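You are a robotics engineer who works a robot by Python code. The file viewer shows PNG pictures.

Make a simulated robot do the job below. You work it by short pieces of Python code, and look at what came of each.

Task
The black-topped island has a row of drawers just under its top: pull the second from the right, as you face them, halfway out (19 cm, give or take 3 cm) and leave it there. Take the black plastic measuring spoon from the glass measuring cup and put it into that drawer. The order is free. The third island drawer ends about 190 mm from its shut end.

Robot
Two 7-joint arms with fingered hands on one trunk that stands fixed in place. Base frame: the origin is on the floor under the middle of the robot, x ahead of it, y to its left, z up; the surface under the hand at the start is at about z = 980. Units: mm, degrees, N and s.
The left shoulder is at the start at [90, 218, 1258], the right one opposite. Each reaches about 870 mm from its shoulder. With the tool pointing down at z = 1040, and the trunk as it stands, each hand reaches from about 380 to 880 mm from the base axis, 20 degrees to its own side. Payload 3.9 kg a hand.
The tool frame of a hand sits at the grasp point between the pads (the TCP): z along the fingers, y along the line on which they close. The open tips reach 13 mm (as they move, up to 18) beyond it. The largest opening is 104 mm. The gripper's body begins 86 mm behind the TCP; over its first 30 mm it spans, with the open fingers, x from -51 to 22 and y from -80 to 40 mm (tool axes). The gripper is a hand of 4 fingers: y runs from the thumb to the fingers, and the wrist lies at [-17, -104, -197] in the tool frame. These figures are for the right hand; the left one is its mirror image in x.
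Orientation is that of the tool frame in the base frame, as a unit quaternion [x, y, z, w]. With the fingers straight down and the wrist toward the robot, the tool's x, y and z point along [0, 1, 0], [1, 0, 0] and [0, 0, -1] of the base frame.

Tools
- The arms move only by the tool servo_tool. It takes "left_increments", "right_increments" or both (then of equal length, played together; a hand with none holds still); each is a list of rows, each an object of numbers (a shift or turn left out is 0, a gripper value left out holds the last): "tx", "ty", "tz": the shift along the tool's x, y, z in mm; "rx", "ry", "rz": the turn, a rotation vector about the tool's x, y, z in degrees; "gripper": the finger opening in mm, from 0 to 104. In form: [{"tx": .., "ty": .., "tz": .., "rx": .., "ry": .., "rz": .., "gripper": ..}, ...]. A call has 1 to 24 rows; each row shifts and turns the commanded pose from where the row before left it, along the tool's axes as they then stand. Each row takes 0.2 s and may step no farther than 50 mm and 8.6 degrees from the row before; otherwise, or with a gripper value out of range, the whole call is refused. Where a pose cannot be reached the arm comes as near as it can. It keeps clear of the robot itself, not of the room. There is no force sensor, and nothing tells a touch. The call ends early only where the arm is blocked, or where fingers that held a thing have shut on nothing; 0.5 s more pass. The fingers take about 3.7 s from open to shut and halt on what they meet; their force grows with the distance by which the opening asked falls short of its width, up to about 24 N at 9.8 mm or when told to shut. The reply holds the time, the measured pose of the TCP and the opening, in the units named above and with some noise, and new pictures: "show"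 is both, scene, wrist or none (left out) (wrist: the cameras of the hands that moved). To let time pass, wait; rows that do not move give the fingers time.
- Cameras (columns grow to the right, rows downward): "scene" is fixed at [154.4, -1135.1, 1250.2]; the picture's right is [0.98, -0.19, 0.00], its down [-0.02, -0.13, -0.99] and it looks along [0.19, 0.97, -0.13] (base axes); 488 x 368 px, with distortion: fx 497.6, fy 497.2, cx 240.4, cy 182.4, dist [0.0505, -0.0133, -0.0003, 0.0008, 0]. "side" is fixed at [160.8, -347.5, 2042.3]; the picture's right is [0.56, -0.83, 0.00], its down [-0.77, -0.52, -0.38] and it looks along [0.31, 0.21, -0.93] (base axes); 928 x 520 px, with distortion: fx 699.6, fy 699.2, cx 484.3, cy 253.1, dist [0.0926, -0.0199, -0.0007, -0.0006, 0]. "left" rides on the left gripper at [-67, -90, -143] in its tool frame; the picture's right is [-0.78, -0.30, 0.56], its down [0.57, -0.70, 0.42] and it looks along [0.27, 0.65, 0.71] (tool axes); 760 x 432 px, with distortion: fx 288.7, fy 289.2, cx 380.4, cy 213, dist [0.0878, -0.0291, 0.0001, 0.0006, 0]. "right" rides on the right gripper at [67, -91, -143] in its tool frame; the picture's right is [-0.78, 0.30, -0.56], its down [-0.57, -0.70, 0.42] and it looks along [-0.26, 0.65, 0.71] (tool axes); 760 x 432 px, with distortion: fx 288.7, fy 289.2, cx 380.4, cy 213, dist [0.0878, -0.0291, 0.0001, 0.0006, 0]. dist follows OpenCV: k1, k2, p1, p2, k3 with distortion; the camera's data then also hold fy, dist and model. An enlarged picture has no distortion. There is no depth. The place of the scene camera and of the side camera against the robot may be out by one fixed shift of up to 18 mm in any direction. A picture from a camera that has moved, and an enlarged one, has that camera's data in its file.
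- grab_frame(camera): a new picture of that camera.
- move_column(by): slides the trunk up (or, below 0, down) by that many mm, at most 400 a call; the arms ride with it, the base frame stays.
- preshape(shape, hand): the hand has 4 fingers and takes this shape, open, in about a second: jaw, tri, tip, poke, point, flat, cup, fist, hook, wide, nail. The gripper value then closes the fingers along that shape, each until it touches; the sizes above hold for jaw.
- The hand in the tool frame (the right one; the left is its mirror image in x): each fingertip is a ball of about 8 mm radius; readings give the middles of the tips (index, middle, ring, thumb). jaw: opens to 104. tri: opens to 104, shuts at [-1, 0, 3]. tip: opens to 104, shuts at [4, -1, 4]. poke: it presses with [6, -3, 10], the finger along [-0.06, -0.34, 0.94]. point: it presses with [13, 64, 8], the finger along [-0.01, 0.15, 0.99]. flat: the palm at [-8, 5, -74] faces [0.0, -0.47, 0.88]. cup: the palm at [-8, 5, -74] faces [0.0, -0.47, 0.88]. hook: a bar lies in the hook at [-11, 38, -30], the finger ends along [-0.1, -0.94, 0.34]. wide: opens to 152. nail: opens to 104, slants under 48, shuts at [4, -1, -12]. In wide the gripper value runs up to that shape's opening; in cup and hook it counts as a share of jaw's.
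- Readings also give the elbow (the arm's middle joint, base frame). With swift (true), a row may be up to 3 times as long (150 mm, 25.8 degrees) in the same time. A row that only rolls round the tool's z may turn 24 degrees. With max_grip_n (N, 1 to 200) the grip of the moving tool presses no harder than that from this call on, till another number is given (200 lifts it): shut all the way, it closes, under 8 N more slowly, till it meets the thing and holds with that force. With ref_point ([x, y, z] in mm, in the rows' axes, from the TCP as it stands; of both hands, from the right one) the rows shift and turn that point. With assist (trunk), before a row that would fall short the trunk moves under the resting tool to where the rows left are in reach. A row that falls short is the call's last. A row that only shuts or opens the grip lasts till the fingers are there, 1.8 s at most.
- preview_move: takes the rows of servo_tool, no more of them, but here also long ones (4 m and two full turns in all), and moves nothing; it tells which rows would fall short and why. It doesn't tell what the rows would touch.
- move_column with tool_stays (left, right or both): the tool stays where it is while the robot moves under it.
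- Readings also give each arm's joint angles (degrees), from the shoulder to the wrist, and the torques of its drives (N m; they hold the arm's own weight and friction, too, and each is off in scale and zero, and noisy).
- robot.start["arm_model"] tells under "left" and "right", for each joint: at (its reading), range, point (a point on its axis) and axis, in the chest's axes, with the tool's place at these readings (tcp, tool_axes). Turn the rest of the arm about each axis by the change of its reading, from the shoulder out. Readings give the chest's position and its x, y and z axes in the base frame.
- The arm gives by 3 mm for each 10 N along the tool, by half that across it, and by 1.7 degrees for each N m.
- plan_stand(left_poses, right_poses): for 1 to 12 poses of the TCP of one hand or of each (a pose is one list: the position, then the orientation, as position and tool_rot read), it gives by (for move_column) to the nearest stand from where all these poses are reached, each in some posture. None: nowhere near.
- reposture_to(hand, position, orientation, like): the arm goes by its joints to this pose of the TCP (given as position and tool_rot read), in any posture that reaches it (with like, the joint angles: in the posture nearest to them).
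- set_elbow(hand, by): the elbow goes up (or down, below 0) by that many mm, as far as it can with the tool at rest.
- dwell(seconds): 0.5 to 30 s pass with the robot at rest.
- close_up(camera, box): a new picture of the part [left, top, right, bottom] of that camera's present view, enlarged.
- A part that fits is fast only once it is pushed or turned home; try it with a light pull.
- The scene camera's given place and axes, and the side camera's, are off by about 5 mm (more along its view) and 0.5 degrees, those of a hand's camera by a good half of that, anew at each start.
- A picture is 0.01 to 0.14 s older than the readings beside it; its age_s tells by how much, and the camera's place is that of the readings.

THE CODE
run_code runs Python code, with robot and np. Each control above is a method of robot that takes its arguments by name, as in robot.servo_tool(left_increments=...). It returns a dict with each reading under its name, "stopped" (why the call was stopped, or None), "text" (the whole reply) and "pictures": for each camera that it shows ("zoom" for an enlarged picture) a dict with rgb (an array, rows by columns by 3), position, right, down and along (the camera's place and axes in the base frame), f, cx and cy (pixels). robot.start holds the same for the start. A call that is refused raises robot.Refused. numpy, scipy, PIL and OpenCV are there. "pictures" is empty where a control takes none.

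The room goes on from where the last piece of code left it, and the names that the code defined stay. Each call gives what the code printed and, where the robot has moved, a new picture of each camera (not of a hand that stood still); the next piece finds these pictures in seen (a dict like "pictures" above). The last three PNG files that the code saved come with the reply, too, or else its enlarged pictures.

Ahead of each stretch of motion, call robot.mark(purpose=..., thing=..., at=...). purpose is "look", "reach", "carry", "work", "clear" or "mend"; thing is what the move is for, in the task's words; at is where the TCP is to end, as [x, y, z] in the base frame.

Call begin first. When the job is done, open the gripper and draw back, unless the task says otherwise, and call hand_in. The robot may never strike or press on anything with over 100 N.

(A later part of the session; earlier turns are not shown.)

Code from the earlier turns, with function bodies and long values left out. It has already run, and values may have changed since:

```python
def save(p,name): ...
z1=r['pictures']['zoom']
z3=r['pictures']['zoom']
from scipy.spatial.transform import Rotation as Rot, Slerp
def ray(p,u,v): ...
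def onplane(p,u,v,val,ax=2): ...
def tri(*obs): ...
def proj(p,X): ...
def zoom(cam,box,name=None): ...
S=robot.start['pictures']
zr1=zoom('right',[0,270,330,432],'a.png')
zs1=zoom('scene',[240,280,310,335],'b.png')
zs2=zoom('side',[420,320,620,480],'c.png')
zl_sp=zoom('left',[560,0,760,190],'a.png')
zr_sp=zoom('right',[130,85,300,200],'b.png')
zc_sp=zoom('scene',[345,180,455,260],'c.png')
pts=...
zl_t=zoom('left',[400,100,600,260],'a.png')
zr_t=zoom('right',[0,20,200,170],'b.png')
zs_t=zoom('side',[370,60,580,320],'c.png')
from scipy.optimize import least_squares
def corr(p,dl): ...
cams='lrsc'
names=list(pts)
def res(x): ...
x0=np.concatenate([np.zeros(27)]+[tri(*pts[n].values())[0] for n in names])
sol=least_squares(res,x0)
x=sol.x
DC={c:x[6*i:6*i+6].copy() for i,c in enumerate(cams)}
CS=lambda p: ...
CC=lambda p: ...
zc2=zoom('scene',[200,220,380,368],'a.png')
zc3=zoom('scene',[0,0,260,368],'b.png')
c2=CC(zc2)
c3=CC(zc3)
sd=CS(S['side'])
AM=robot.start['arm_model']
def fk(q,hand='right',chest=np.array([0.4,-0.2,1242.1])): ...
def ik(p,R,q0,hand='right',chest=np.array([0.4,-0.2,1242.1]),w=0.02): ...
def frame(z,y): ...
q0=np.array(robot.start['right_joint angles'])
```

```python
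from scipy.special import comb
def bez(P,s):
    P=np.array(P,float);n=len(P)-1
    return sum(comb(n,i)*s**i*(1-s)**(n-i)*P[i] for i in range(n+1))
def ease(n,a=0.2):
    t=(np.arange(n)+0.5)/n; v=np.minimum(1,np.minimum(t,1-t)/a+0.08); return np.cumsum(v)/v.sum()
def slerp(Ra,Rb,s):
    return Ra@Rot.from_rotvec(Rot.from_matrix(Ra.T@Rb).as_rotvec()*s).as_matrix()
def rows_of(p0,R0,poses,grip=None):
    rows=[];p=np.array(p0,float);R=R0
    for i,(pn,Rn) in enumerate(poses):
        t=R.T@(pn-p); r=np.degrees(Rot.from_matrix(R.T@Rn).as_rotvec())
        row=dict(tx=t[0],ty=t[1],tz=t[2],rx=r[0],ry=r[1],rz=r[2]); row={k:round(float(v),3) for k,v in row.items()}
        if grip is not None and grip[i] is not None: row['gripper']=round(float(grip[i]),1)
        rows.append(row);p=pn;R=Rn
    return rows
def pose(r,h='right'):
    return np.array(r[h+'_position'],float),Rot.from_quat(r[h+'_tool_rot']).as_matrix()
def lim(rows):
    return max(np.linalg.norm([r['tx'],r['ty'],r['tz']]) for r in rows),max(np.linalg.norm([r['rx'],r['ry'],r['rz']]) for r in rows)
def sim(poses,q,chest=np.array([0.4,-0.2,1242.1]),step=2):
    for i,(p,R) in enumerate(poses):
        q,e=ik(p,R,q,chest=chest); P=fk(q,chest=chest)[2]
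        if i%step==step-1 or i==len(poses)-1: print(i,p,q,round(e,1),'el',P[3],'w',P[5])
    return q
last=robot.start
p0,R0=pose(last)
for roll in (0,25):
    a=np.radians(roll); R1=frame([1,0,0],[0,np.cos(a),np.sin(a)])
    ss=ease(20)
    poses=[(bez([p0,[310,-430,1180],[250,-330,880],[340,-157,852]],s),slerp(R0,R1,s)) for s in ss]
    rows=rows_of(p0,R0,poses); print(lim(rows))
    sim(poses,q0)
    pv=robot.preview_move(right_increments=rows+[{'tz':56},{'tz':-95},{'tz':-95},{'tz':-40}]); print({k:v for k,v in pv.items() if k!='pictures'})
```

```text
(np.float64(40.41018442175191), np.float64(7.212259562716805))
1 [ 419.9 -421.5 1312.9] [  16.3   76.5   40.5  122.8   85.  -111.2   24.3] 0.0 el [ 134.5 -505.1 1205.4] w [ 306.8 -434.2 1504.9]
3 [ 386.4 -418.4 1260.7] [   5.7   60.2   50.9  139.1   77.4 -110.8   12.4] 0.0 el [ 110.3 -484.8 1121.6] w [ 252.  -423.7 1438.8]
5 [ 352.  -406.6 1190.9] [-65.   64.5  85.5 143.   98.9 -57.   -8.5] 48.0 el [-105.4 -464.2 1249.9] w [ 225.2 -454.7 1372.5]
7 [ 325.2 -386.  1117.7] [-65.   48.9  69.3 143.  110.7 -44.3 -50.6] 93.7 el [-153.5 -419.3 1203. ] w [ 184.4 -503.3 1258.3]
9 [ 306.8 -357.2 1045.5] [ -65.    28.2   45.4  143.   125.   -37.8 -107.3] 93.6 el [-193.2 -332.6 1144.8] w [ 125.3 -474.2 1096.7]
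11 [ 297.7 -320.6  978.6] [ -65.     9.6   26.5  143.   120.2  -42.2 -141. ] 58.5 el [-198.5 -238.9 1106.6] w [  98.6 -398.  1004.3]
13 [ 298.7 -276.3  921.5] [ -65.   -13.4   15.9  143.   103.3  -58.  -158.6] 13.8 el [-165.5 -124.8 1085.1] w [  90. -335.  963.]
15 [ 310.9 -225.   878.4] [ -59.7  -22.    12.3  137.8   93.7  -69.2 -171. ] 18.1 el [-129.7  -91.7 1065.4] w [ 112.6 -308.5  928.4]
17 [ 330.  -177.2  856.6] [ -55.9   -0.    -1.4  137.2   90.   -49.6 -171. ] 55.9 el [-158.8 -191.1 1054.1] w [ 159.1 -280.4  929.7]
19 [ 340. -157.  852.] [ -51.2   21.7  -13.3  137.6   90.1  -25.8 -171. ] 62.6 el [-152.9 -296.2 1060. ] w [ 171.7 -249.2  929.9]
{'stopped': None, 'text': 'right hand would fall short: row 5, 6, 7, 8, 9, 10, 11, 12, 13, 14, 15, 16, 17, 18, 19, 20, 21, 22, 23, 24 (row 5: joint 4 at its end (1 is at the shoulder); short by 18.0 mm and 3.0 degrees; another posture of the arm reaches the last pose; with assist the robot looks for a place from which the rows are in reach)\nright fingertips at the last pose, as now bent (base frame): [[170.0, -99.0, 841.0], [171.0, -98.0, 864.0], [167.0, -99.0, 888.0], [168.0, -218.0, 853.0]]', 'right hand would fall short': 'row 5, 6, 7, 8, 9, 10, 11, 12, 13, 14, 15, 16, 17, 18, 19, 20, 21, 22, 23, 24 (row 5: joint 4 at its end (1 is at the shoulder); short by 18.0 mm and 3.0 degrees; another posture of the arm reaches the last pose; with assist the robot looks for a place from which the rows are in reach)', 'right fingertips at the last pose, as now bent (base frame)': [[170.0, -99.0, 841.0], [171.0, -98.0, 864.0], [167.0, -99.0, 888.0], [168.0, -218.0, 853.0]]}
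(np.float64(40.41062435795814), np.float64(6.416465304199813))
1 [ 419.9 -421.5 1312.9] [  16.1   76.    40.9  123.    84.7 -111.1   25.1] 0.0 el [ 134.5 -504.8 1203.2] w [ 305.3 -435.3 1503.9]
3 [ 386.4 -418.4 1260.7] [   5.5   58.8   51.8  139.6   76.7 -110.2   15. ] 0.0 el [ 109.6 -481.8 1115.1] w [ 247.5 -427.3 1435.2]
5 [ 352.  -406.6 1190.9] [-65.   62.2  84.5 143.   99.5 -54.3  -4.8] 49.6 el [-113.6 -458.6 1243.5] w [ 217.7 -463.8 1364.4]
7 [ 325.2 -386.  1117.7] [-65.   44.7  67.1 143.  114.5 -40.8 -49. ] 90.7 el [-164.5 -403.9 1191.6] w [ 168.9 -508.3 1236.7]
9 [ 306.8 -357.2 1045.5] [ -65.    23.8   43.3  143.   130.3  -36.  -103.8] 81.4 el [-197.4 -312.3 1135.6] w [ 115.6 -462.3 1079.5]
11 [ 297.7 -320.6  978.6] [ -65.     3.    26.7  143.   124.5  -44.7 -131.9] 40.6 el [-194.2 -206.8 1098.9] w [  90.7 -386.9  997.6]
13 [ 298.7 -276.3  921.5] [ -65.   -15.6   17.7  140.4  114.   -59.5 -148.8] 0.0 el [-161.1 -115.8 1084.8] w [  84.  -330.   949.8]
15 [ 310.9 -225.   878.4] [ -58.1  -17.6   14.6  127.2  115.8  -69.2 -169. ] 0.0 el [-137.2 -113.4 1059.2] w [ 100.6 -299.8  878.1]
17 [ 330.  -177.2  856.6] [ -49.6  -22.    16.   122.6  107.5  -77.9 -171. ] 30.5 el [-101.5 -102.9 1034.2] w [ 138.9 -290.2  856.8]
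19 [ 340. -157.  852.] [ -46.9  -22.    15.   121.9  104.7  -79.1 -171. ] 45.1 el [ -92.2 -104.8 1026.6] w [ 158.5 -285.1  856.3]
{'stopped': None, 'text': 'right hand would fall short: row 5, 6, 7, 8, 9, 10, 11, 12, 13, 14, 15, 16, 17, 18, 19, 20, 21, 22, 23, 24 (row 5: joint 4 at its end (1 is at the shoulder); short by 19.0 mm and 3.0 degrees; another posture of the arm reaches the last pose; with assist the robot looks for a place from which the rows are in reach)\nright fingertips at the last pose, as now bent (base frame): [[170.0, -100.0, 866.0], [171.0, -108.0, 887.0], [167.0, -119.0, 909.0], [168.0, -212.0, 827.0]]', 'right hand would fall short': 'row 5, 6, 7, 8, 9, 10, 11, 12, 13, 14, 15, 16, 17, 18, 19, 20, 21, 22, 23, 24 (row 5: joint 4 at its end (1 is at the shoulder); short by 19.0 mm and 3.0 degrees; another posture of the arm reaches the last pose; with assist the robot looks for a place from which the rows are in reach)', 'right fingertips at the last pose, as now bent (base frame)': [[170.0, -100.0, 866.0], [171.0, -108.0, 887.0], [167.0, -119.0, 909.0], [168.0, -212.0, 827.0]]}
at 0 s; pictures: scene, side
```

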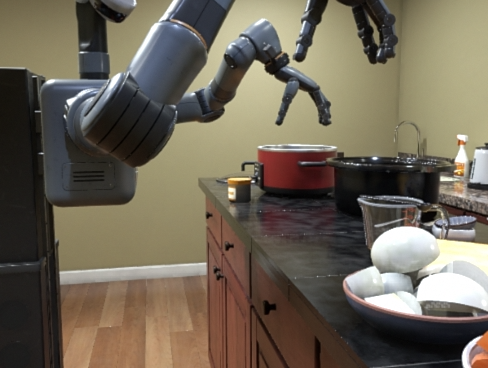

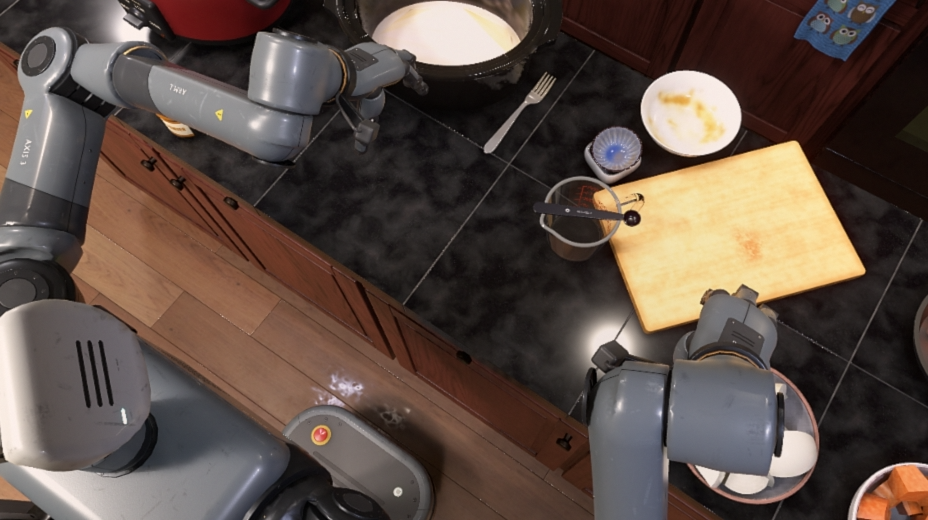

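```python
for up in (120,160,200):
    ch=np.array([0.4,-0.2,1242.1+up]); print('==== up',up)
    qs=q0
    for u in np.linspace(0,up,8): qs,e=ik(p0,R0,qs,chest=np.array([0.4,-0.2,1242.1+u]))
    print('start',qs,e)
    for roll in (-30,0):
        a=np.radians(roll); R1=frame([1,0,0],[0,np.cos(a),np.sin(a)])
        ss=ease(20)
        poses=[(bez([p0,[400,-460,1130],[250,-330,960],[340,-157,852]],s),slerp(R0,R1,s)) for s in ss]
        poses+=[(np.array([xx,-157,852.]),R1) for xx in (360,380,396,330,260,206,190,180,165)]
        print('roll',roll)
        sim(poses,qs,ch,3)
```

```text
==== up 120
start [   3.9   65.4   38.   130.1   74.8 -104.8   24.5] 0.0006806083492266484
roll -30
2 [ 423.8 -427.2 1282.6] [ -6.5  56.5  39.6 137.9  66.1 -97.7  10.9] 0.0 el [  66.8 -474.9 1217.2] w [ 306.3 -433.3 1472.3]
5 [ 390.5 -419.4 1181.5] [-65.   70.7  48.5 143.   56.5 -37.7   0.7] 30.7 el [ -79.7 -478.9 1366.9] w [ 269.2 -436.8 1347.2]
8 [ 352.2 -385.1 1086.5] [-65.   52.4  10.8 143.   -7.8 -15.9   1.1] 13.2 el [-147.1 -420.3 1304.8] w [ 185.3 -378.1 1215.1]
11 [ 321.8 -328.6 1000.2] [-63.7  30.2  -5.3 129.7 -35.2   7.8 -21.1] 0.0 el [-188.1 -324.1 1246.4] w [ 127.6 -341.1 1109.4]
14 [ 312.  -254.4  923.8] [-57.8  14.7 -11.9 111.6 -45.2  26.3 -50.8] 0.0 el [-175.7 -255.1 1195.2] w [ 109.5 -296.5 1007.7]
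17 [ 330.4 -177.4  865.1] [-47.7   7.8 -15.4  94.8 -51.6  33.7 -73.3] 0.0 el [-135.5 -231.3 1149.3] w [ 131.4 -251.3  934.2]
20 [ 360. -157.  852.] [-41.3   7.  -16.3  89.6 -53.5  32.7 -76.2] 0.0 el [-108.5 -233.2 1128.2] w [ 163.5 -239.1  918.8]
23 [ 330. -157.  852.] [-45.8   6.3 -16.1  90.9 -52.9  35.2 -79.1] 0.0 el [-127.1 -225.6 1142. ] w [ 133.5 -239.1  918.8]
26 [ 190. -157.  852.] [-63.6   4.1 -14.9  90.8 -49.1  49.4 -93.3] 0.0 el [-186.2 -194.2 1208.2] w [  -6.5 -239.1  918.8]
28 [ 165. -157.  852.] [ -65.    10.4  -20.5   91.2  -38.4   47.7 -101. ] 0.0 el [-195.7 -220.4 1220.8] w [ -31.5 -239.1  918.8]
roll 0
2 [ 423.8 -427.2 1282.6] [ -6.8  54.9  40.3 138.4  65.5 -97.   12.3] 0.0 el [  64.6 -471.1 1210.8] w [ 301.6 -436.2 1469.2]
5 [ 390.5 -419.4 1181.5] [  82.6  -17.    95.8  141.6  -25.6 -114.  -112.9] 0.1 el [ 343.7  -96.5 1304.1] w [ 232.2 -421.4 1338.8]
8 [ 352.2 -385.1 1086.5] [  98.9    3.1  138.4  141.3  -21.5 -114.  -171. ] 19.5 el [ 375.7 -160.4 1391.2] w [ 181.3 -385.7 1215.2]
11 [ 321.8 -328.6 1000.2] [  77.6  -22.   146.   135.3   21.2 -114.  -171. ] 69.0 el [ 314.1  -78.2 1256.3] w [ 168.3 -351.3 1094.2]
14 [ 312.  -254.4  923.8] [ -50.1  -22.    20.6  124.2   94.5  -68.6 -171. ] 18.7 el [-104.5 -104.2 1155.7] w [ 111.  -325.4  985.1]
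17 [ 330.4 -177.4  865.1] [ -46.9   12.    -8.9  122.7   90.1  -33.5 -171. ] 94.4 el [-134.6 -256.3 1151.1] w [ 173.8 -265.   979.9]
20 [ 360. -157.  852.] [ -36.9   27.5  -23.6  119.5   90.2  -12.1 -171. ] 96.9 el [ -92.4 -332.6 1143.3] w [ 195.5 -229.8  967.1]
23 [ 330. -157.  852.] [ -37.6   34.9  -30.3  122.3   90.2   -2.1 -171. ] 104.2 el [ -92.8 -362.6 1161.2] w [ 166.9 -218.5  970.7]
26 [ 190. -157.  852.] [ -25.8   50.5  -74.    94.6   38.4   64.6 -122.9] 0.0 el [ -43.2 -420.9 1179.2] w [  -6.5 -261.5  868.8]
28 [ 165. -157.  852.] [ -27.5   50.2  -75.4   93.2   37.2   67.1 -123.7] 0.0 el [ -51.6 -418.6 1181.7] w [ -31.5 -261.5  868.8]
==== up 160
start [  -1.5   60.7   36.7  133.    69.9 -101.2   22.6] 0.0008764656245059914
roll -30
2 [ 423.8 -427.2 1282.6] [-12.   52.5  36.7 139.6  61.  -92.4   8.8] 0.0 el [  42.5 -463.4 1240.9] w [ 306.3 -433.3 1472.3]
5 [ 390.5 -419.4 1181.5] [  37.   -22.    61.9  143.     0.5 -112.3  -87.7] 11.6 el [ 238.7 -121.1 1182.7] w [ 250.9 -424.2 1352.6]
8 [ 352.2 -385.1 1086.5] [-61.2  42.3   6.1 143.    9.1 -18.  -25.1] 0.1 el [-161.6 -384.8 1304.7] w [ 177.6 -380.1 1225.4]
11 [ 321.8 -328.6 1000.2] [-60.2  30.5 -10.3 127.1  -9.2   5.8 -49.4] 0.0 el [-178.5 -327.4 1271.8] w [ 127.6 -341.1 1109.4]
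14 [ 312.  -254.4  923.8] [-52.7  21.8 -19.1 107.  -20.3  22.5 -72.1] 0.0 el [-159.1 -292.  1225.4] w [ 109.5 -296.5 1007.7]
17 [ 330.4 -177.4  865.1] [-41.4  15.2 -24.   88.4 -27.8  29.9 -90.8] 0.0 el [-113.6 -269.8 1176.5] w [ 131.4 -251.3  934.2]
20 [ 360. -157.  852.] [-35.   13.7 -25.1  82.7 -29.2  29.3 -93.7] 0.0 el [ -84.6 -267.4 1156.8] w [ 163.5 -239.1  918.8]
23 [ 330. -157.  852.] [-39.2  13.6 -25.   84.  -29.4  31.5 -95.8] 0.0 el [-103.7 -263.2 1168.1] w [ 133.5 -239.1  918.8]
26 [ 190. -157.  852.] [ -55.5   12.9  -24.5   83.6  -28.7   44.9 -106.3] 0.0 el [-168.1 -242.9 1223.6] w [  -6.5 -239.1  918.8]
28 [ 165. -157.  852.] [ -57.6   12.9  -24.4   82.4  -28.3   47.8 -108.2] 0.0 el [-175.4 -239.9 1232.4] w [ -31.5 -239.1  918.8]
roll 0
2 [ 423.8 -427.2 1282.6] [-12.3  50.9  37.3 140.   60.4 -91.6  10.1] 0.0 el [  39.8 -458.8 1234.7] w [ 301.6 -436.2 1469.2]
5 [ 390.5 -419.4 1181.5] [  47.4  -22.    74.8  143.     1.7 -114.   -88.5] 11.2 el [ 268.8 -114.7 1209.9] w [ 235.7 -434.7 1341.9]
8 [ 352.2 -385.1 1086.5] [  77.1  -22.   131.7  142.5   12.5 -114.  -146.1] 13.6 el [ 317.9  -81.8 1299.2] w [ 174.  -385.8 1207.1]
11 [ 321.8 -328.6 1000.2] [  68.8  -22.   144.7  127.8   27.5 -114.  -171. ] 61.1 el [ 299.7  -89.2 1262.1] w [ 158.  -357.6 1087.8]
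14 [ 312.  -254.4  923.8] [ -44.9  -22.    24.   118.    92.3  -69.9 -171. ] 33.6 el [ -88.4 -110.  1181.4] w [ 117.  -330.6  998.1]
17 [ 330.4 -177.4  865.1] [ -43.3   15.2  -12.3  117.3   90.1  -27.9 -171. ] 108.3 el [-120.6 -273.7 1182.8] w [ 177.9 -257.3  995.3]
20 [ 360. -157.  852.] [ -32.9   28.3  -27.3  113.8   90.2   -8.  -171. ] 111.0 el [ -74.4 -337.9 1174.5] w [ 197.7 -222.3  981.8]
23 [ 330. -157.  852.] [ -11.5   42.3  -69.3   83.5   42.7   56.5 -113. ] 0.0 el [  22.  -396.2 1173.3] w [ 133.5 -261.4  868.8]
26 [ 190. -157.  852.] [ -22.9   43.4  -75.    82.2   37.4   68.2 -119.1] 0.0 el [ -36.5 -395.2 1191.7] w [  -6.5 -261.5  868.8]
28 [ 165. -157.  852.] [ -24.6   43.1  -76.2   80.7   36.5   70.7 -120. ] 0.0 el [ -45.4 -392.4 1193.8] w [ -31.5 -261.5  868.8]
==== up 200
start [ -6.6  56.5  34.4 135.   64.8 -96.9  20.5] 0.0010826973684087016
roll -30
2 [ 423.8 -427.2 1282.6] [-17.   49.3  32.9 140.1  55.8 -86.5   6.9] 0.0 el [  19.2 -451.7 1269.6] w [ 306.3 -433.3 1472.3]
5 [ 390.5 -419.4 1181.5] [-62.4  66.1  26.3 142.9  25.6 -31.   13. ] 0.0 el [ -95.2 -468.  1417.5] w [ 243.3 -412.2 1349.2]
8 [ 352.2 -385.1 1086.5] [-58.2  43.9   0.2 133.8  -8.8 -11.5  -9.2] 0.0 el [-151.  -392.1 1335.5] w [ 177.6 -380.1 1225.5]
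11 [ 321.8 -328.6 1000.2] [-56.   24.1  -9.7 116.1 -26.3  12.5 -36.2] 0.0 el [-168.7 -303.6 1282.6] w [ 127.6 -341.1 1109.4]
14 [ 312.  -254.4  923.8] [-48.9  12.4 -13.6  95.  -34.2  30.7 -64.2] 0.0 el [-143.  -253.6 1238.3] w [ 109.5 -296.5 1007.7]
17 [ 330.4 -177.4  865.1] [-37.4   5.9 -15.8  75.  -39.1  38.9 -87.2] 0.0 el [ -90.6 -231.8 1196.5] w [ 131.4 -251.3  934.2]
20 [ 360. -157.  852.] [-31.    4.6 -16.2  68.8 -40.1  38.6 -91.4] 0.0 el [ -60.1 -229.7 1180.3] w [ 163.5 -239.1  918.8]
23 [ 330. -157.  852.] [-35.    4.5 -16.2  70.2 -40.1  40.6 -93.3] 0.0 el [ -78.7 -226.1 1189.5] w [ 133.5 -239.1  918.8]
26 [ 190. -157.  852.] [ -49.9    4.   -15.8   69.9  -38.6   52.9 -103.5] 0.0 el [-141.  -209.9 1234.4] w [  -6.5 -239.1  918.8]
28 [ 165. -157.  852.] [ -51.8    4.   -15.6   68.6  -38.1   55.5 -105.5] 0.0 el [-148.1 -207.8 1241.2] w [ -31.5 -239.1  918.8]
roll 0
2 [ 423.8 -427.2 1282.6] [-17.3  47.6  33.5 140.4  55.3 -85.7   8. ] 0.0 el [  16.1 -446.4 1263.6] w [ 301.6 -436.2 1469.2]
5 [ 390.5 -419.4 1181.5] [ 14.5 -22.   53.2 143.   19.7 -99.5 -71.9] 10.3 el [ 152.8 -133.1 1177.5] w [ 239.8 -430.9 1338. ]
8 [ 352.2 -385.1 1086.5] [-56.9  27.4   7.4 139.5  46.1 -16.2 -58.3] 0.0 el [-168.5 -326.  1295.4] w [ 164.5 -394.7 1206.9]
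11 [ 321.8 -328.6 1000.2] [-54.1  43.1 -17.  120.8  36.8  23.1 -70.4] 0.0 el [-143.7 -386.3 1315.6] w [ 116.3 -359.4 1081.7]
14 [ 312.  -254.4  923.8] [-38.5  38.6 -36.   95.9  23.3  43.6 -81.4] 0.0 el [ -95.1 -375.2 1252.2] w [ 102.7 -316.9  969.8]
17 [ 330.4 -177.4  865.1] [-22.3  28.1 -47.3  69.8  15.2  55.6 -92.2] 0.0 el [ -28.1 -335.3 1191.5] w [ 130.  -273.2  886.6]
20 [ 360. -157.  852.] [-15.4  24.2 -49.5  61.1  14.4  57.2 -93.8] 0.0 el [   6.3 -319.1 1174.9] w [ 163.5 -261.5  868.8]
23 [ 330. -157.  852.] [-18.8  24.9 -49.9  62.6  13.8  58.8 -95.4] 0.0 el [ -11.6 -321.3 1180.3] w [ 133.5 -261.5  868.8]
26 [ 190. -157.  852.] [ -31.1   26.1  -53.1   61.5   11.4   70.1 -102.3] 0.0 el [ -74.6 -318.6 1205.9] w [  -6.5 -261.5  868.8]
28 [ 165. -157.  852.] [ -32.7   25.8  -54.    59.8   11.1   72.7 -103.5] 0.0 el [ -82.4 -315.8 1209.3] w [ -31.5 -261.5  868.8]
at 0 s; pictures: none, as the robot has not moved
```

```python
m=AM['right']; MP=np.array(m['point']); MA=np.array(m['axis']); MA/=np.linalg.norm(MA,axis=1)[:,None]; MQ=np.array(m['at']); RG=np.array(m['range'])
def fkb(Q,chest):
    n=len(Q); R=np.tile(np.eye(3),(n,1,1)); t=np.zeros((n,3)); P=[]
    for i in range(7):
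        P.append(R@MP[i]+t+chest)
        a=MA[i];K=np.array([[0,-a[2],a[1]],[a[2],0,-a[0]],[-a[1],a[0],0]]);th=np.radians(Q[:,i]-MQ[i])[:,None,None]
        Ri=np.eye(3)+np.sin(th)*K+(1-np.cos(th))*(K@K)
        t=np.einsum('nij,nj->ni',R,MP[i]-Ri@MP[i])+t; R=R@Ri
    return R@np.array(m['tcp'])+t+chest,R@np.array(m['tool_axes']).T,np.stack(P,1)
HP=np.array([[12,59,3,10],[-35,60,0,10],[0,-60,1,10],[12,62,-45,14],[-38,62,-45,14],[0,-55,-60,18],[-12,0,-90,42],[-15,-50,-130,45],[67,-91,-143,28]],float)
def sbox(X,lo,hi):
    d=np.maximum(np.array(lo)-X,X-np.array(hi)); return np.linalg.norm(np.maximum(d,0),axis=-1)+np.minimum(d.max(-1),0)
def clear(Q,chest,boxes):
    t,R,P=fkb(Q,chest)
    X=np.concatenate([t[:,None]+np.einsum('nij,kj->nki',R,HP[:,:3]),P[:,[6,5,3]],(P[:,[5]]*.75+P[:,[3]]*.25),(P[:,[5]]+P[:,[3]])/2],1)
    rad=np.concatenate([HP[:,3],[50,65,70,55,60]])
    return np.stack([sbox(X,lo,hi)-rad for lo,hi in boxes],-1),t,R
def optpath(qa,pb,Rb,qb0,chest,boxes,marg=35,N=16,enddir=None,startdir=None):
    def f(x):
        Q=np.vstack([qa,x.reshape(-1,7)]); c,t,R=clear(Q,chest,boxes)
        w=np.array([1,1,1,1,.6,.6,.5])
        o=[(np.diff(Q,axis=0)*w).ravel()*0.5,(np.diff(Q,2,axis=0)*w).ravel()*1.5,np.diff(t,axis=0).ravel()*0.25,np.diff(t,2,axis=0).ravel()*0.5,np.diff(R,axis=0).ravel()*30,
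           np.maximum(0,marg-c[1:-1]).ravel()*1.0,np.maximum(0,Q[:,3]-135)*3,np.maximum(0,RG[:,0]+10-Q[1:]).ravel()*3,np.maximum(0,Q[1:]-RG[:,1]+8).ravel()*3,
           (t[-1]-pb)*10,(R[-1]-Rb).ravel()*2000]
        return np.concatenate(o)
    x0=np.linspace(qa,qb0,N+1)[1:].ravel()
    s=least_squares(f,x0,max_nfev=150); Q=np.vstack([qa,s.x.reshape(-1,7)])
    return Q,s.cost
up=180; ch=np.array([0.4,-0.2,1242.1+up])
qs=q0
for u in np.linspace(0,up,8): qs,e=ik(p0,R0,qs,chest=np.array([0.4,-0.2,1242.1+u]))
BOX=[([382,-980,0],[975,1090,978]),([400,-760,978],[620,-500,1090]),([560,-290,978],[720,-140,1085]),([-60,-150,1050+up],[135,150,1340+up]),([-300,-150,0],[-15,150,1400])]
for roll in (-30,-15,0):
    a=np.radians(roll); R1=frame([1,0,0],[0,np.cos(a),np.sin(a)])
    qb,e=ik(np.array([340,-157,852.]),R1,np.array([-35,20,-30,80,0,40,-90.]),chest=ch)
    Q,cost=optpath(qs,np.array([340,-157,852.]),R1,qb,ch,BOX)
    c,t,R=clear(Q,ch,BOX); print('roll',roll,cost,'len',np.linalg.norm(np.diff(t,axis=0),axis=1).sum())
    for i in range(0,17,2): print(Q[i],t[i],np.round(R[i][:,2]*100),np.round(R[i][:,1]*100),c[i].min(0))
```

```text
roll -30 1451.6116879402598 len 599.6825240590969
[ -4.1  58.5  35.7 134.2  67.3 -99.1  21.5] [ 434.4 -420.9 1331.6] [  -0.    0. -100.] [100.   0.  -0.] [340.6 235.6 269.1 256.  272.1]
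[-18.2  59.1  29.  135.   64.3 -75.5   7.1] [ 454.9 -405.8 1252.3] [  9.  -6. -99.] [97. 24.  8.] [258.7 165.7 187.1 250.5 260.1]
[-30.5  59.7  20.4 135.4  58.7 -49.9  -7.7] [ 461.  -386.4 1178.6] [ 27. -10. -96.] [86. 46. 19.] [177.9 104.5 117.  242.2 252.8]
[-40.9  59.3   9.4 135.5  48.6 -24.7 -23.1] [ 444.4 -357.9 1118.2] [ 49. -13. -86.] [69. 66. 29.] [111.8  92.9  82.8 220.2 243.2]
[-48.1  57.3  -3.  134.1  35.6  -3.4 -39.7] [ 406.4 -320.4 1073. ] [ 69. -14. -71.] [48. 82. 30.] [ 66.2 121.8  99.7 194.4 221.4]
[-50.8  53.5 -15.8 128.9  23.4  12.8 -57.9] [ 361.8 -278.9 1033.4] [ 85. -12. -52.] [27. 94. 22.] [ 44.8 163.2 155.9 170.9 188.1]
[-47.4  46.9 -27.5 118.7  14.6  21.9 -78.5] [ 331.3 -238.1  983.8] [ 94. -10. -32.] [12. 99.  3.] [ 34.7 205.7 200.8 161.4 154.8]
[ -39.5   37.3  -35.8  103.9   11.2   25.2 -100.8] [ 327.8 -198.1  920.1] [ 99.  -7. -13.] [  4.  97. -24.] [ 36.9 248.1 218.3 152.7 118.1]
[ -30.1   26.7  -40.9   86.4   12.2   26.5 -123.3] [ 340. -157.  852.] [100.  -0.  -0.] [ -0.  87. -50.] [ 29.  302.1 229.1 112.8  83.6]
roll -15 1402.8264110978632 len 597.907030018479
[ -4.1  58.5  35.7 134.2  67.3 -99.1  21.5] [ 434.4 -420.9 1331.6] [  -0.    0. -100.] [100.   0.  -0.] [340.6 235.6 269.1 256.  272.1]
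[-18.3  58.6  28.9 135.1  63.9 -75.2   8.4] [ 455.8 -405.1 1251.4] [ 10.  -4. -99.] [97. 22.  9.] [257.3 165.4 186.8 250.  258.7]
[-30.7  58.6  19.9 135.4  57.4 -48.9  -4.9] [ 461.8 -384.6 1177.4] [ 27.  -7. -96.] [88. 42. 22.] [175.3 106.1 116.9 240.5 249.9]
[-41.   57.7   8.5 135.3  46.1 -22.9 -18.6] [ 444.4 -355.  1117.1] [ 49. -10. -87.] [72. 60. 34.] [107.8  98.7  82.  215.3 238.2]
[-47.7  55.4  -4.5 132.3  32.3   0.2 -33. ] [ 406.9 -318.  1070.3] [ 69. -10. -71.] [51. 77. 39.] [ 58.6 127.9  98.6 195.1 217.5]
[-49.2  51.7 -17.4 124.7  19.7  19.1 -48.5] [ 363.  -277.6 1028.3] [ 85.  -8. -52.] [30. 89. 35.] [ 36.4 167.5 153.6 182.2 187. ]
[-45.1  45.5 -28.4 112.5  10.5  31.3 -66.1] [ 331.6 -237.1  978.3] [ 94.  -6. -32.] [13. 97. 20.] [ 33.7 208.3 200.2 169.  157.7]
[-36.5  36.6 -36.7  96.5   7.   37.3 -85.5] [ 328.4 -197.4  917. ] [ 99.  -4. -14.] [  4. 100.  -1.] [ 36.3 250.4 216.  150.1 124.7]
[ -26.4   26.8  -42.6   78.     7.7   40.5 -105.3] [ 340. -157.  852.] [100.  -0.  -0.] [ -0.  97. -26.] [ 29.  300.2 235.3 116.6  94.6]
roll 0 1378.8790687326696 len 596.8836341956574
[ -4.1  58.5  35.7 134.2  67.3 -99.1  21.5] [ 434.4 -420.9 1331.6] [  -0.    0. -100.] [100.   0.  -0.] [340.6 235.6 269.1 256.  272.1]
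[-18.6  57.8  29.  135.1  63.5 -74.9   9.5] [ 455.2 -405.7 1249.5] [ 10.  -2. -99.] [98. 20.  9.] [255.  163.7 186.6 249.7 256.5]
[-31.4  56.9  19.9 135.5  56.4 -48.1  -2.7] [ 459.8 -385.3 1174.3] [ 27.  -4. -96.] [90. 37. 24.] [170.8 105.1 117.5 238.9 245.1]
[-41.9  55.1   8.  135.   44.3 -21.3 -15.1] [ 440.5 -355.7 1113.2] [ 49.  -6. -87.] [75. 54. 38.] [101.4 101.9  83.9 210.9 230. ]
[-48.1  52.3  -5.4 130.6  30.3   3.4 -27.9] [ 402.6 -319.4 1064.7] [ 69.  -7. -72.] [56. 69. 46.] [ 49.3 132.5 101.6 195.6 209.9]
[-48.7  48.1 -18.2 121.   17.8  24.5 -41.5] [ 359.6 -279.5 1020.8] [ 85.  -6. -53.] [35. 81. 47.] [ 34.7 171.9 155.3 180.4 180.1]
[-43.4  42.1 -28.7 106.5   8.9  39.7 -56.8] [ 330.  -238.6  971.1] [ 94.  -3. -33.] [16. 91. 37.] [ 33.2 213.  200.2 172.1 152.9]
[-33.8  33.5 -36.7  88.7   5.4  48.7 -73.8] [ 328.3 -198.   912.5] [ 99.  -2. -15.] [ 5. 98. 21.] [ 35.6 256.1 214.4 138.8 122.5]
[-22.8  24.2 -43.2  68.3   5.8  54.7 -91.1] [ 340. -157.  852.] [100.  -0.  -0.] [  0. 100.   0.] [ 29.  301.9 231.9 110.4  97.3]
at 0 s; pictures: none, as the robot has not moved
```

```python
from scipy.interpolate import CubicSpline
robot.mark(purpose='reach',thing='knob of the second drawer from the right',at=[396,-157,852])
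last=robot.move_column(by=180,tool_stays='right'); print(last['text'])
def resample(Q,chest,pa,Ra,pb,Rb,n,a=0.2):
    cs=CubicSpline(np.linspace(0,1,len(Q)),Q); u=np.linspace(0,1,200); t,R,_=fkb(cs(u),chest)
    dl=np.maximum(np.linalg.norm(np.diff(t,axis=0),axis=1)/50,np.degrees((Rot.from_matrix(R[:-1]).inv()*Rot.from_matrix(R[1:])).magnitude())/8.6)
    L=np.concatenate([[0],np.cumsum(dl)]); ss=ease(n,a); uu=np.interp(ss*L[-1],L,u)
    tt,RR,_=fkb(cs(uu),chest); out=[]
    Ea=Rot.from_matrix(Ra@R[0].T).as_matrix(); Eb=Rot.from_matrix(Rb@R[-1].T).as_matrix()
    for s,ti,Ri in zip(ss,tt,RR):
        out.append((ti+(1-s)*(pa-t[0])+s*(pb-t[-1]),slerp(Ea,Eb,s)@Rot.from_matrix(Ri).as_matrix()))
    return out
pa,Ra=pose(last); ch=np.array(last['chest position']); qa=np.array(last['right_joint angles'])
RK=frame([1,0,0],[0,1,0]); pre=np.array([350,-157,852.])
Q,cost=optpath(qa,pre,RK,qb,ch,BOX,marg=40)
poses=resample(Q,ch,pa,Ra,pre,RK,22)
rows=rows_of(pa,Ra,poses,[None]*8+[56]+[None]*13); print(lim(rows))
print(robot.preview_move(right_increments=rows+[{'tz':46},{'tz':-225}])['text'])
```

```text
t: 3.1
left_position: [530.7, 51.9, 1416.2]
left_tool_rot: [0.707, 0.707, 0.001, 0.0]
left_width: 103.6
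left_shape: jaw
left_fingertips: [[-11.5, 59.9, 2.8], [10.0, 60.5, 4.3], [34.4, 60.3, -0.1], [-0.1, -60.6, 0.9]]
left_joint angles: [80.9, 54.9, -47.7, 122.3, 68.0, -102.1, 77.0]
left_joint torques: [15.18, 4.47, 7.25, -2.12, -1.15, 0.23, 0.09]
left_elbow: [331.6, 374.3, 1465.1]
right_position: [434.7, -422.3, 1331.4]
right_tool_rot: [0.707, 0.707, 0.0, 0.0]
right_width: 103.6
right_shape: jaw
right_fingertips: [[11.5, 59.5, 2.4], [-11.6, 59.7, 4.4], [-35.0, 59.5, -0.4], [-0.8, -60.0, 1.1]]
right_joint angles: [-3.8, 58.5, 35.7, 133.8, 67.3, -99.2, 21.3]
right_joint torques: [7.02, 11.51, 6.88, 1.58, -0.58, 0.5, -0.17]
right_elbow: [77.9, -479.2, 1280.9]
trunk travel left (down, up): [-874.0, 66.0]
chest position: [0.3, 0.2, 1421.7]
chest axes: [[1.0, 0.0, 0.0], [0.0, 1.0, 0.0001], [0.0, -0.0001, 1.0]]
(np.float64(39.862544851025255), np.float64(7.045996026112986))
every row is in reach
right fingertips at the last pose, as now bent (base frame): [[174.0, -98.0, 841.0], [175.0, -97.0, 864.0], [171.0, -97.0, 888.0], [172.0, -217.0, 853.0]]
at 3 s; pictures: scene, left, side
```

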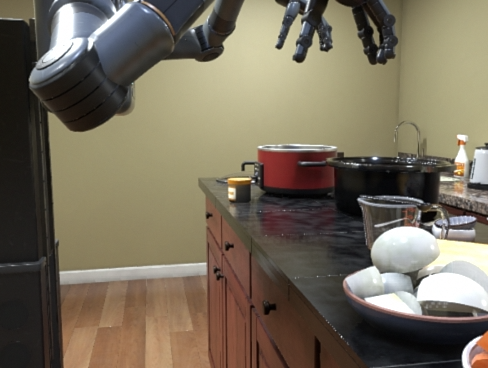

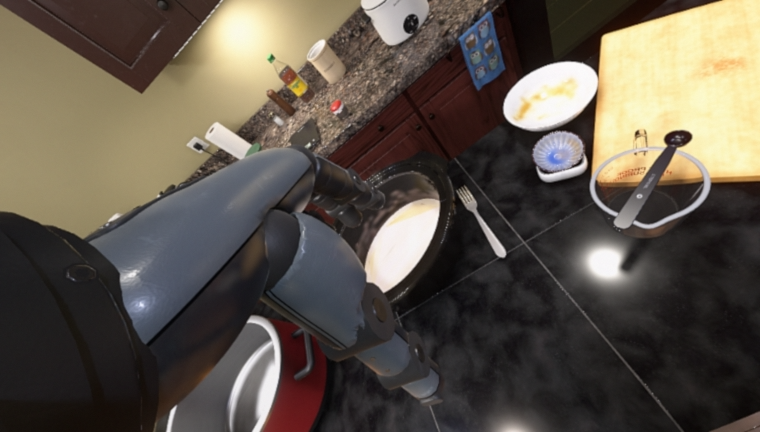

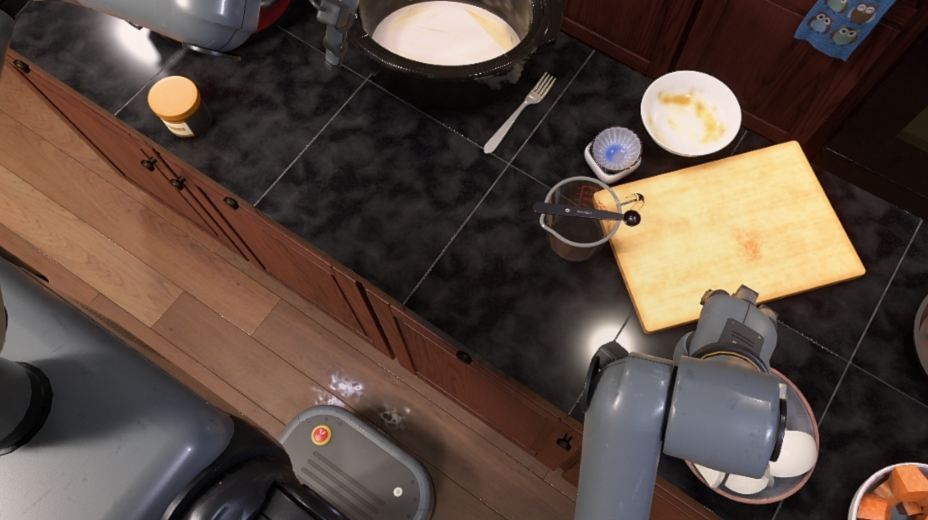

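```python
def show(r):
    for k in ('stopped','t','right_position','right_tool_rot','right_width','right_shape','right_fingertips','right_joint angles','right_joint torques','right_elbow','chest position'):
        if k in r: print(k,r[k])
    for l in r['text'].split('\n'):
        if not l.startswith(('left_','right_','t:','chest','trunk travel')): print('>>',l)
pre=np.array([352,-157,851.])
poses=resample(Q,ch,pa,Ra,pre,RK,22)
rows=rows_of(pa,Ra,poses,[None]*4+[50]+[None]*17)
last=robot.servo_tool(right_increments=rows); show(last)
cmd=(pre.copy(),RK.copy())
zk1=zoom('scene',[215,265,325,348],'a.png')
f=robot.grab_frame(camera='right')['pictures']['right']; uv=proj(f,[390,-157,852])[0]; print(uv)
zk2=zoom('right',[uv[0]-80,uv[1]-50,uv[0]+80,uv[1]+50],'b.png')
zk3=zoom('side',[400,320,540,420],'c.png')
```

```text
stopped None
t 8.7
right_position [353.7, -158.0, 851.2]
right_tool_rot [-0.001, 0.707, 0.001, 0.707]
right_width 50.2
right_shape jaw
right_fingertips [[9.6, 33.3, 4.5], [-11.0, 33.8, 3.6], [-32.3, 32.5, -0.3], [-0.4, -34.3, 3.0]]
right_joint angles [-21.7, 22.3, -40.7, 66.3, 2.5, 54.4, -88.4]
right_joint torques [0.37, 2.49, 1.68, 4.07, -0.34, 1.03, -0.21]
right_elbow [-25.3, -312.4, 1156.6]
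chest position [0.4, 0.3, 1422.1]
>> right joints allow a turn about the tool's z of: [40.0, -70.0]
[354.5 289.3]
at 9 s; pictures: scene, right, side, a.png, b.png, c.png
```

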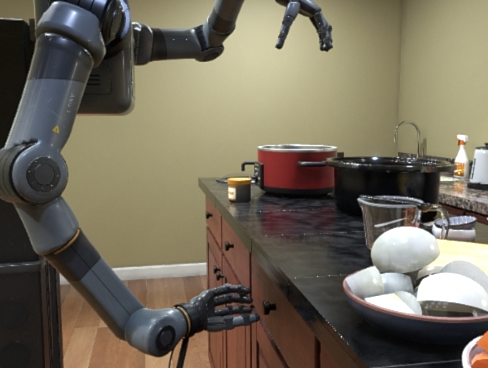

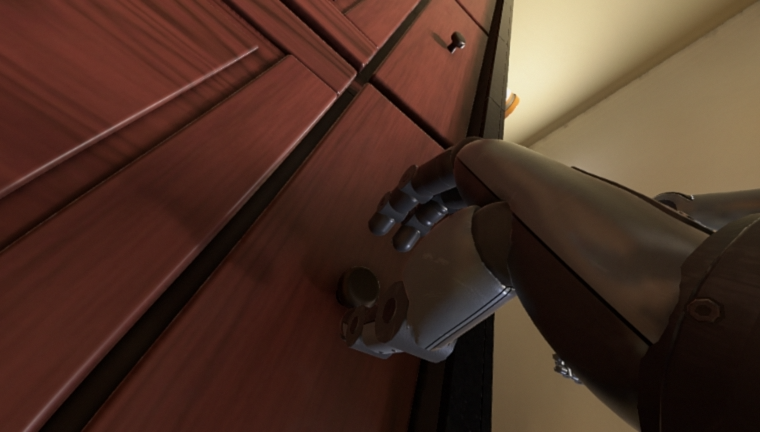

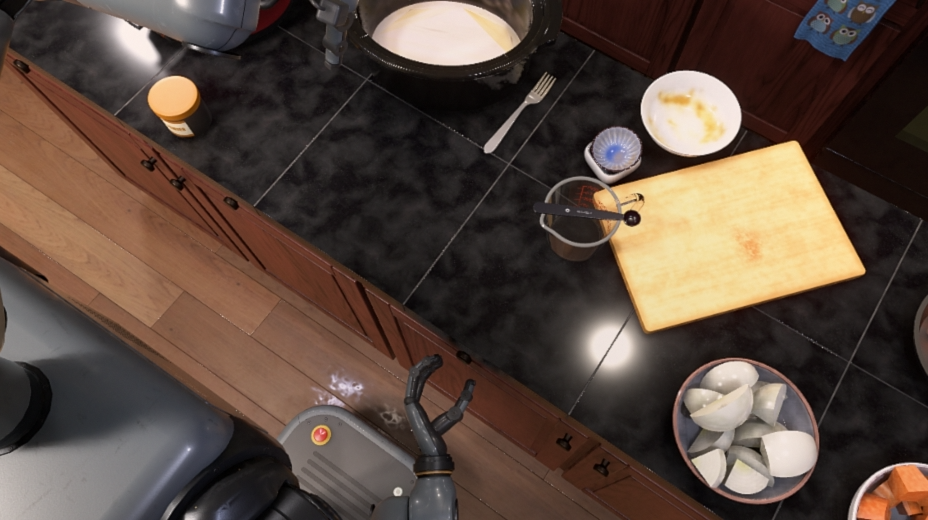

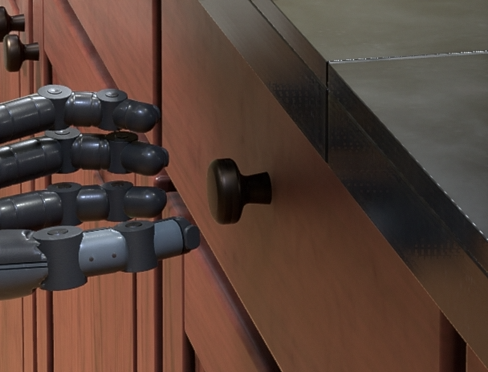

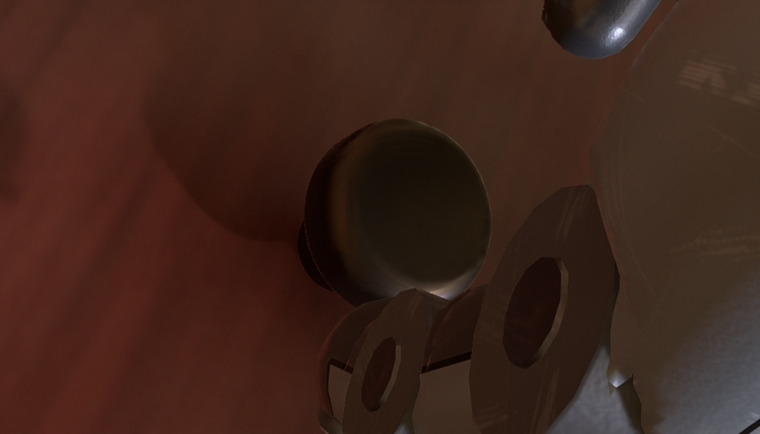

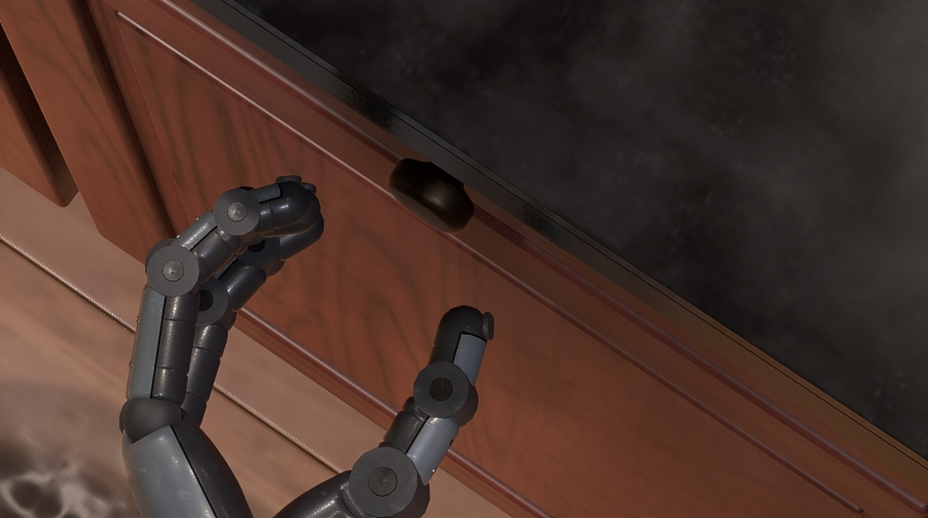

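```python
p,R=pose(last); tips=p+np.array(last['right_fingertips'])@R.T; print(tips)
print('scene',proj(CC(zk1),tips)); print('side',proj(CS(zk3),tips)); print('hand',proj(zk2,tips), proj(f,tips))
print('thumb',tri((CC(zk1),178,236),(CS(zk3),464,328)))
print('knob',tri((CC(zk1),225,191),(CS(zk3),432,195)),tri((CC(zk1),225,191),(CS(zk3),432,195),(zk2,398,216)))
print(proj(zk2,[390,-157,852]))
```

```text
[[ 358.1 -124.7  841.6]
 [ 357.2 -124.2  862.2]
 [ 353.3 -125.5  883.5]
 [ 356.8 -192.3  851.6]]
scene [[145.7 191.6]
 [143.6 150.1]
 [136.2 108.7]
 [172.2 225.5]]
side [[298.4 226.4]
 [292.1 213. ]
 [284.6 209.3]
 [463.5 337.5]]
hand [[501.2 -40.8]
 [604.7  26.5]
 [716.8  96.1]
 [408.7 404.2]] [[381.9 229.5]
 [405.4 244.8]
 [430.9 260.8]
 [360.8 331.9]]
thumb (array([ 360.2, -189.7,  845.4]), [0.3, 0.3])
knob (array([ 389.7, -156.8,  851.9]), [0.1, 0.1]) (array([ 389.1, -156.5,  852.9]), [1.1, 0.7, 1.6])
[[380.5 221.2]]
at 9 s; pictures: none, as the robot has not moved
```

```python
p,R=pose(last); g=np.array([393,-157.5,856.])
poses=[(bez([p,[p[0]+15,g[1],g[2]],g],s),RK) for s in ease(6,0.3)]
rows=rows_of(p,RK,poses)+[{'gripper':0},{}]
last=robot.servo_tool(right_increments=rows); show(last)
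zk1=zoom('scene',[225,272,305,335],'a.png')
zk3=zoom('side',[410,320,530,410],'c.png')
```

```text
stopped None
t 12.9
right_position [395.2, -158.7, 854.7]
right_tool_rot [0.001, 0.707, -0.001, 0.707]
right_width 12.4
right_shape jaw
right_fingertips [[8.6, 13.0, 3.1], [-11.3, 8.5, 3.7], [-30.6, 6.1, 1.4], [-0.7, -16.9, 1.8]]
right_joint angles [-17.7, 21.8, -39.8, 65.8, 2.8, 51.4, -86.2]
right_joint torques [0.22, 2.24, -0.38, 4.81, -0.99, 0.87, -0.11]
right_elbow [-1.4, -312.5, 1153.3]
chest position [0.6, -0.3, 1421.8]
>> right joints allow a turn about the tool's z of: [40.0, -70.0]
at 13 s; pictures: scene, right, side, a.png, c.png
```

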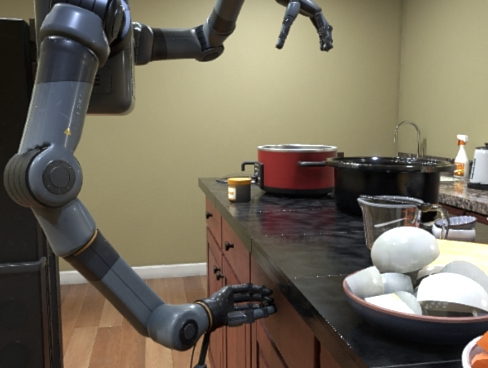

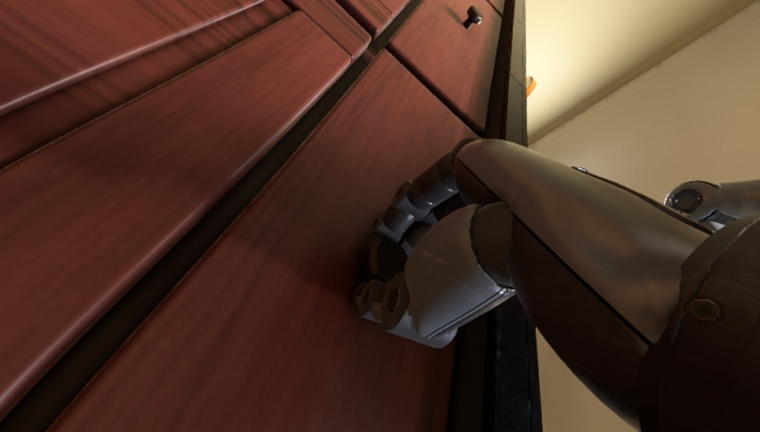

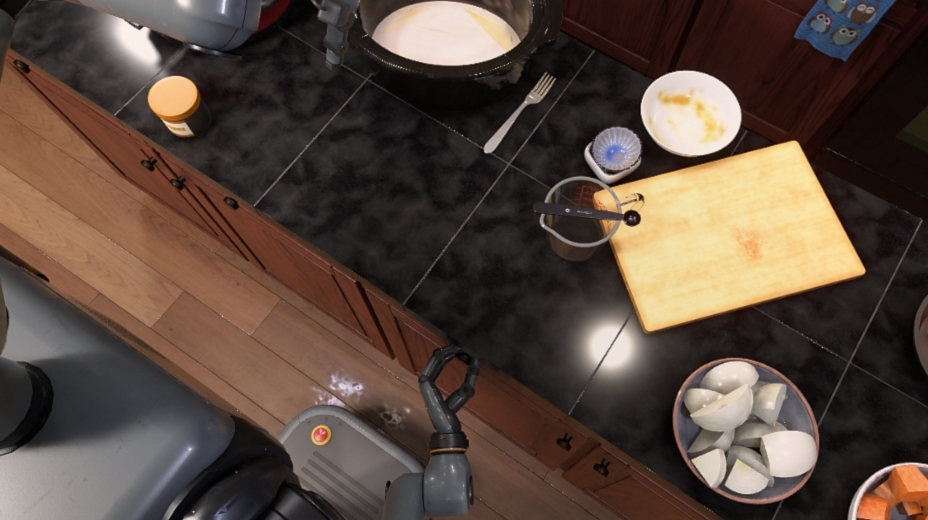

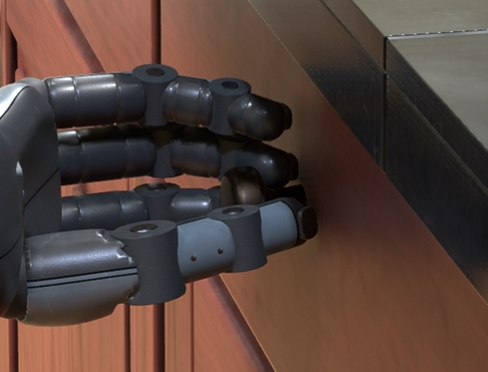

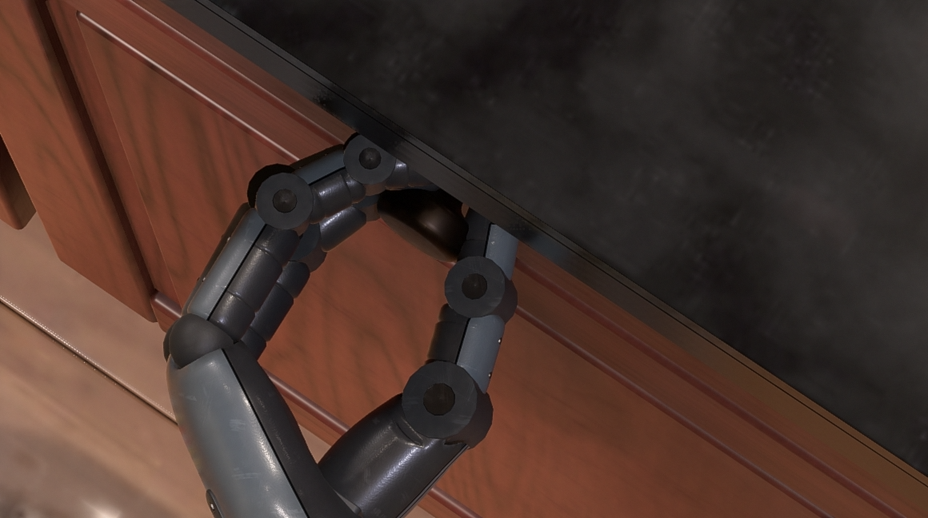

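```python
robot.mark(purpose='work',thing='second drawer from the right',at=[204,-158,855])
ss=np.concatenate([[0],ease(16,0.3)])*191
last=robot.servo_tool(right_increments=[{'tz':-float(d)} for d in np.diff(ss)]); show(last)
zk1=zoom('scene',[130,250,310,368],'a.png')
zk3=zoom('side',[220,300,580,520],'c.png')
```

```text
stopped None
t 16.6
right_position [202.2, -158.2, 855.7]
right_tool_rot [-0.001, 0.708, 0.001, 0.706]
right_width 11.1
right_shape jaw
right_fingertips [[8.6, 13.0, 3.1], [-10.5, 6.7, 2.9], [-30.6, 6.1, 1.4], [-1.1, -16.1, 2.1]]
right_joint angles [-37.8, 24.7, -42.6, 69.0, -0.4, 65.3, -96.1]
right_joint torques [-7.24, 1.91, -2.32, 2.35, -1.25, 0.69, -0.15]
right_elbow [-101.5, -309.8, 1198.3]
chest position [0.5, -0.7, 1422.0]
>> right joints allow a turn about the tool's z of: [50.0, -60.0]
at 17 s; pictures: scene, right, side, a.png, c.png
```

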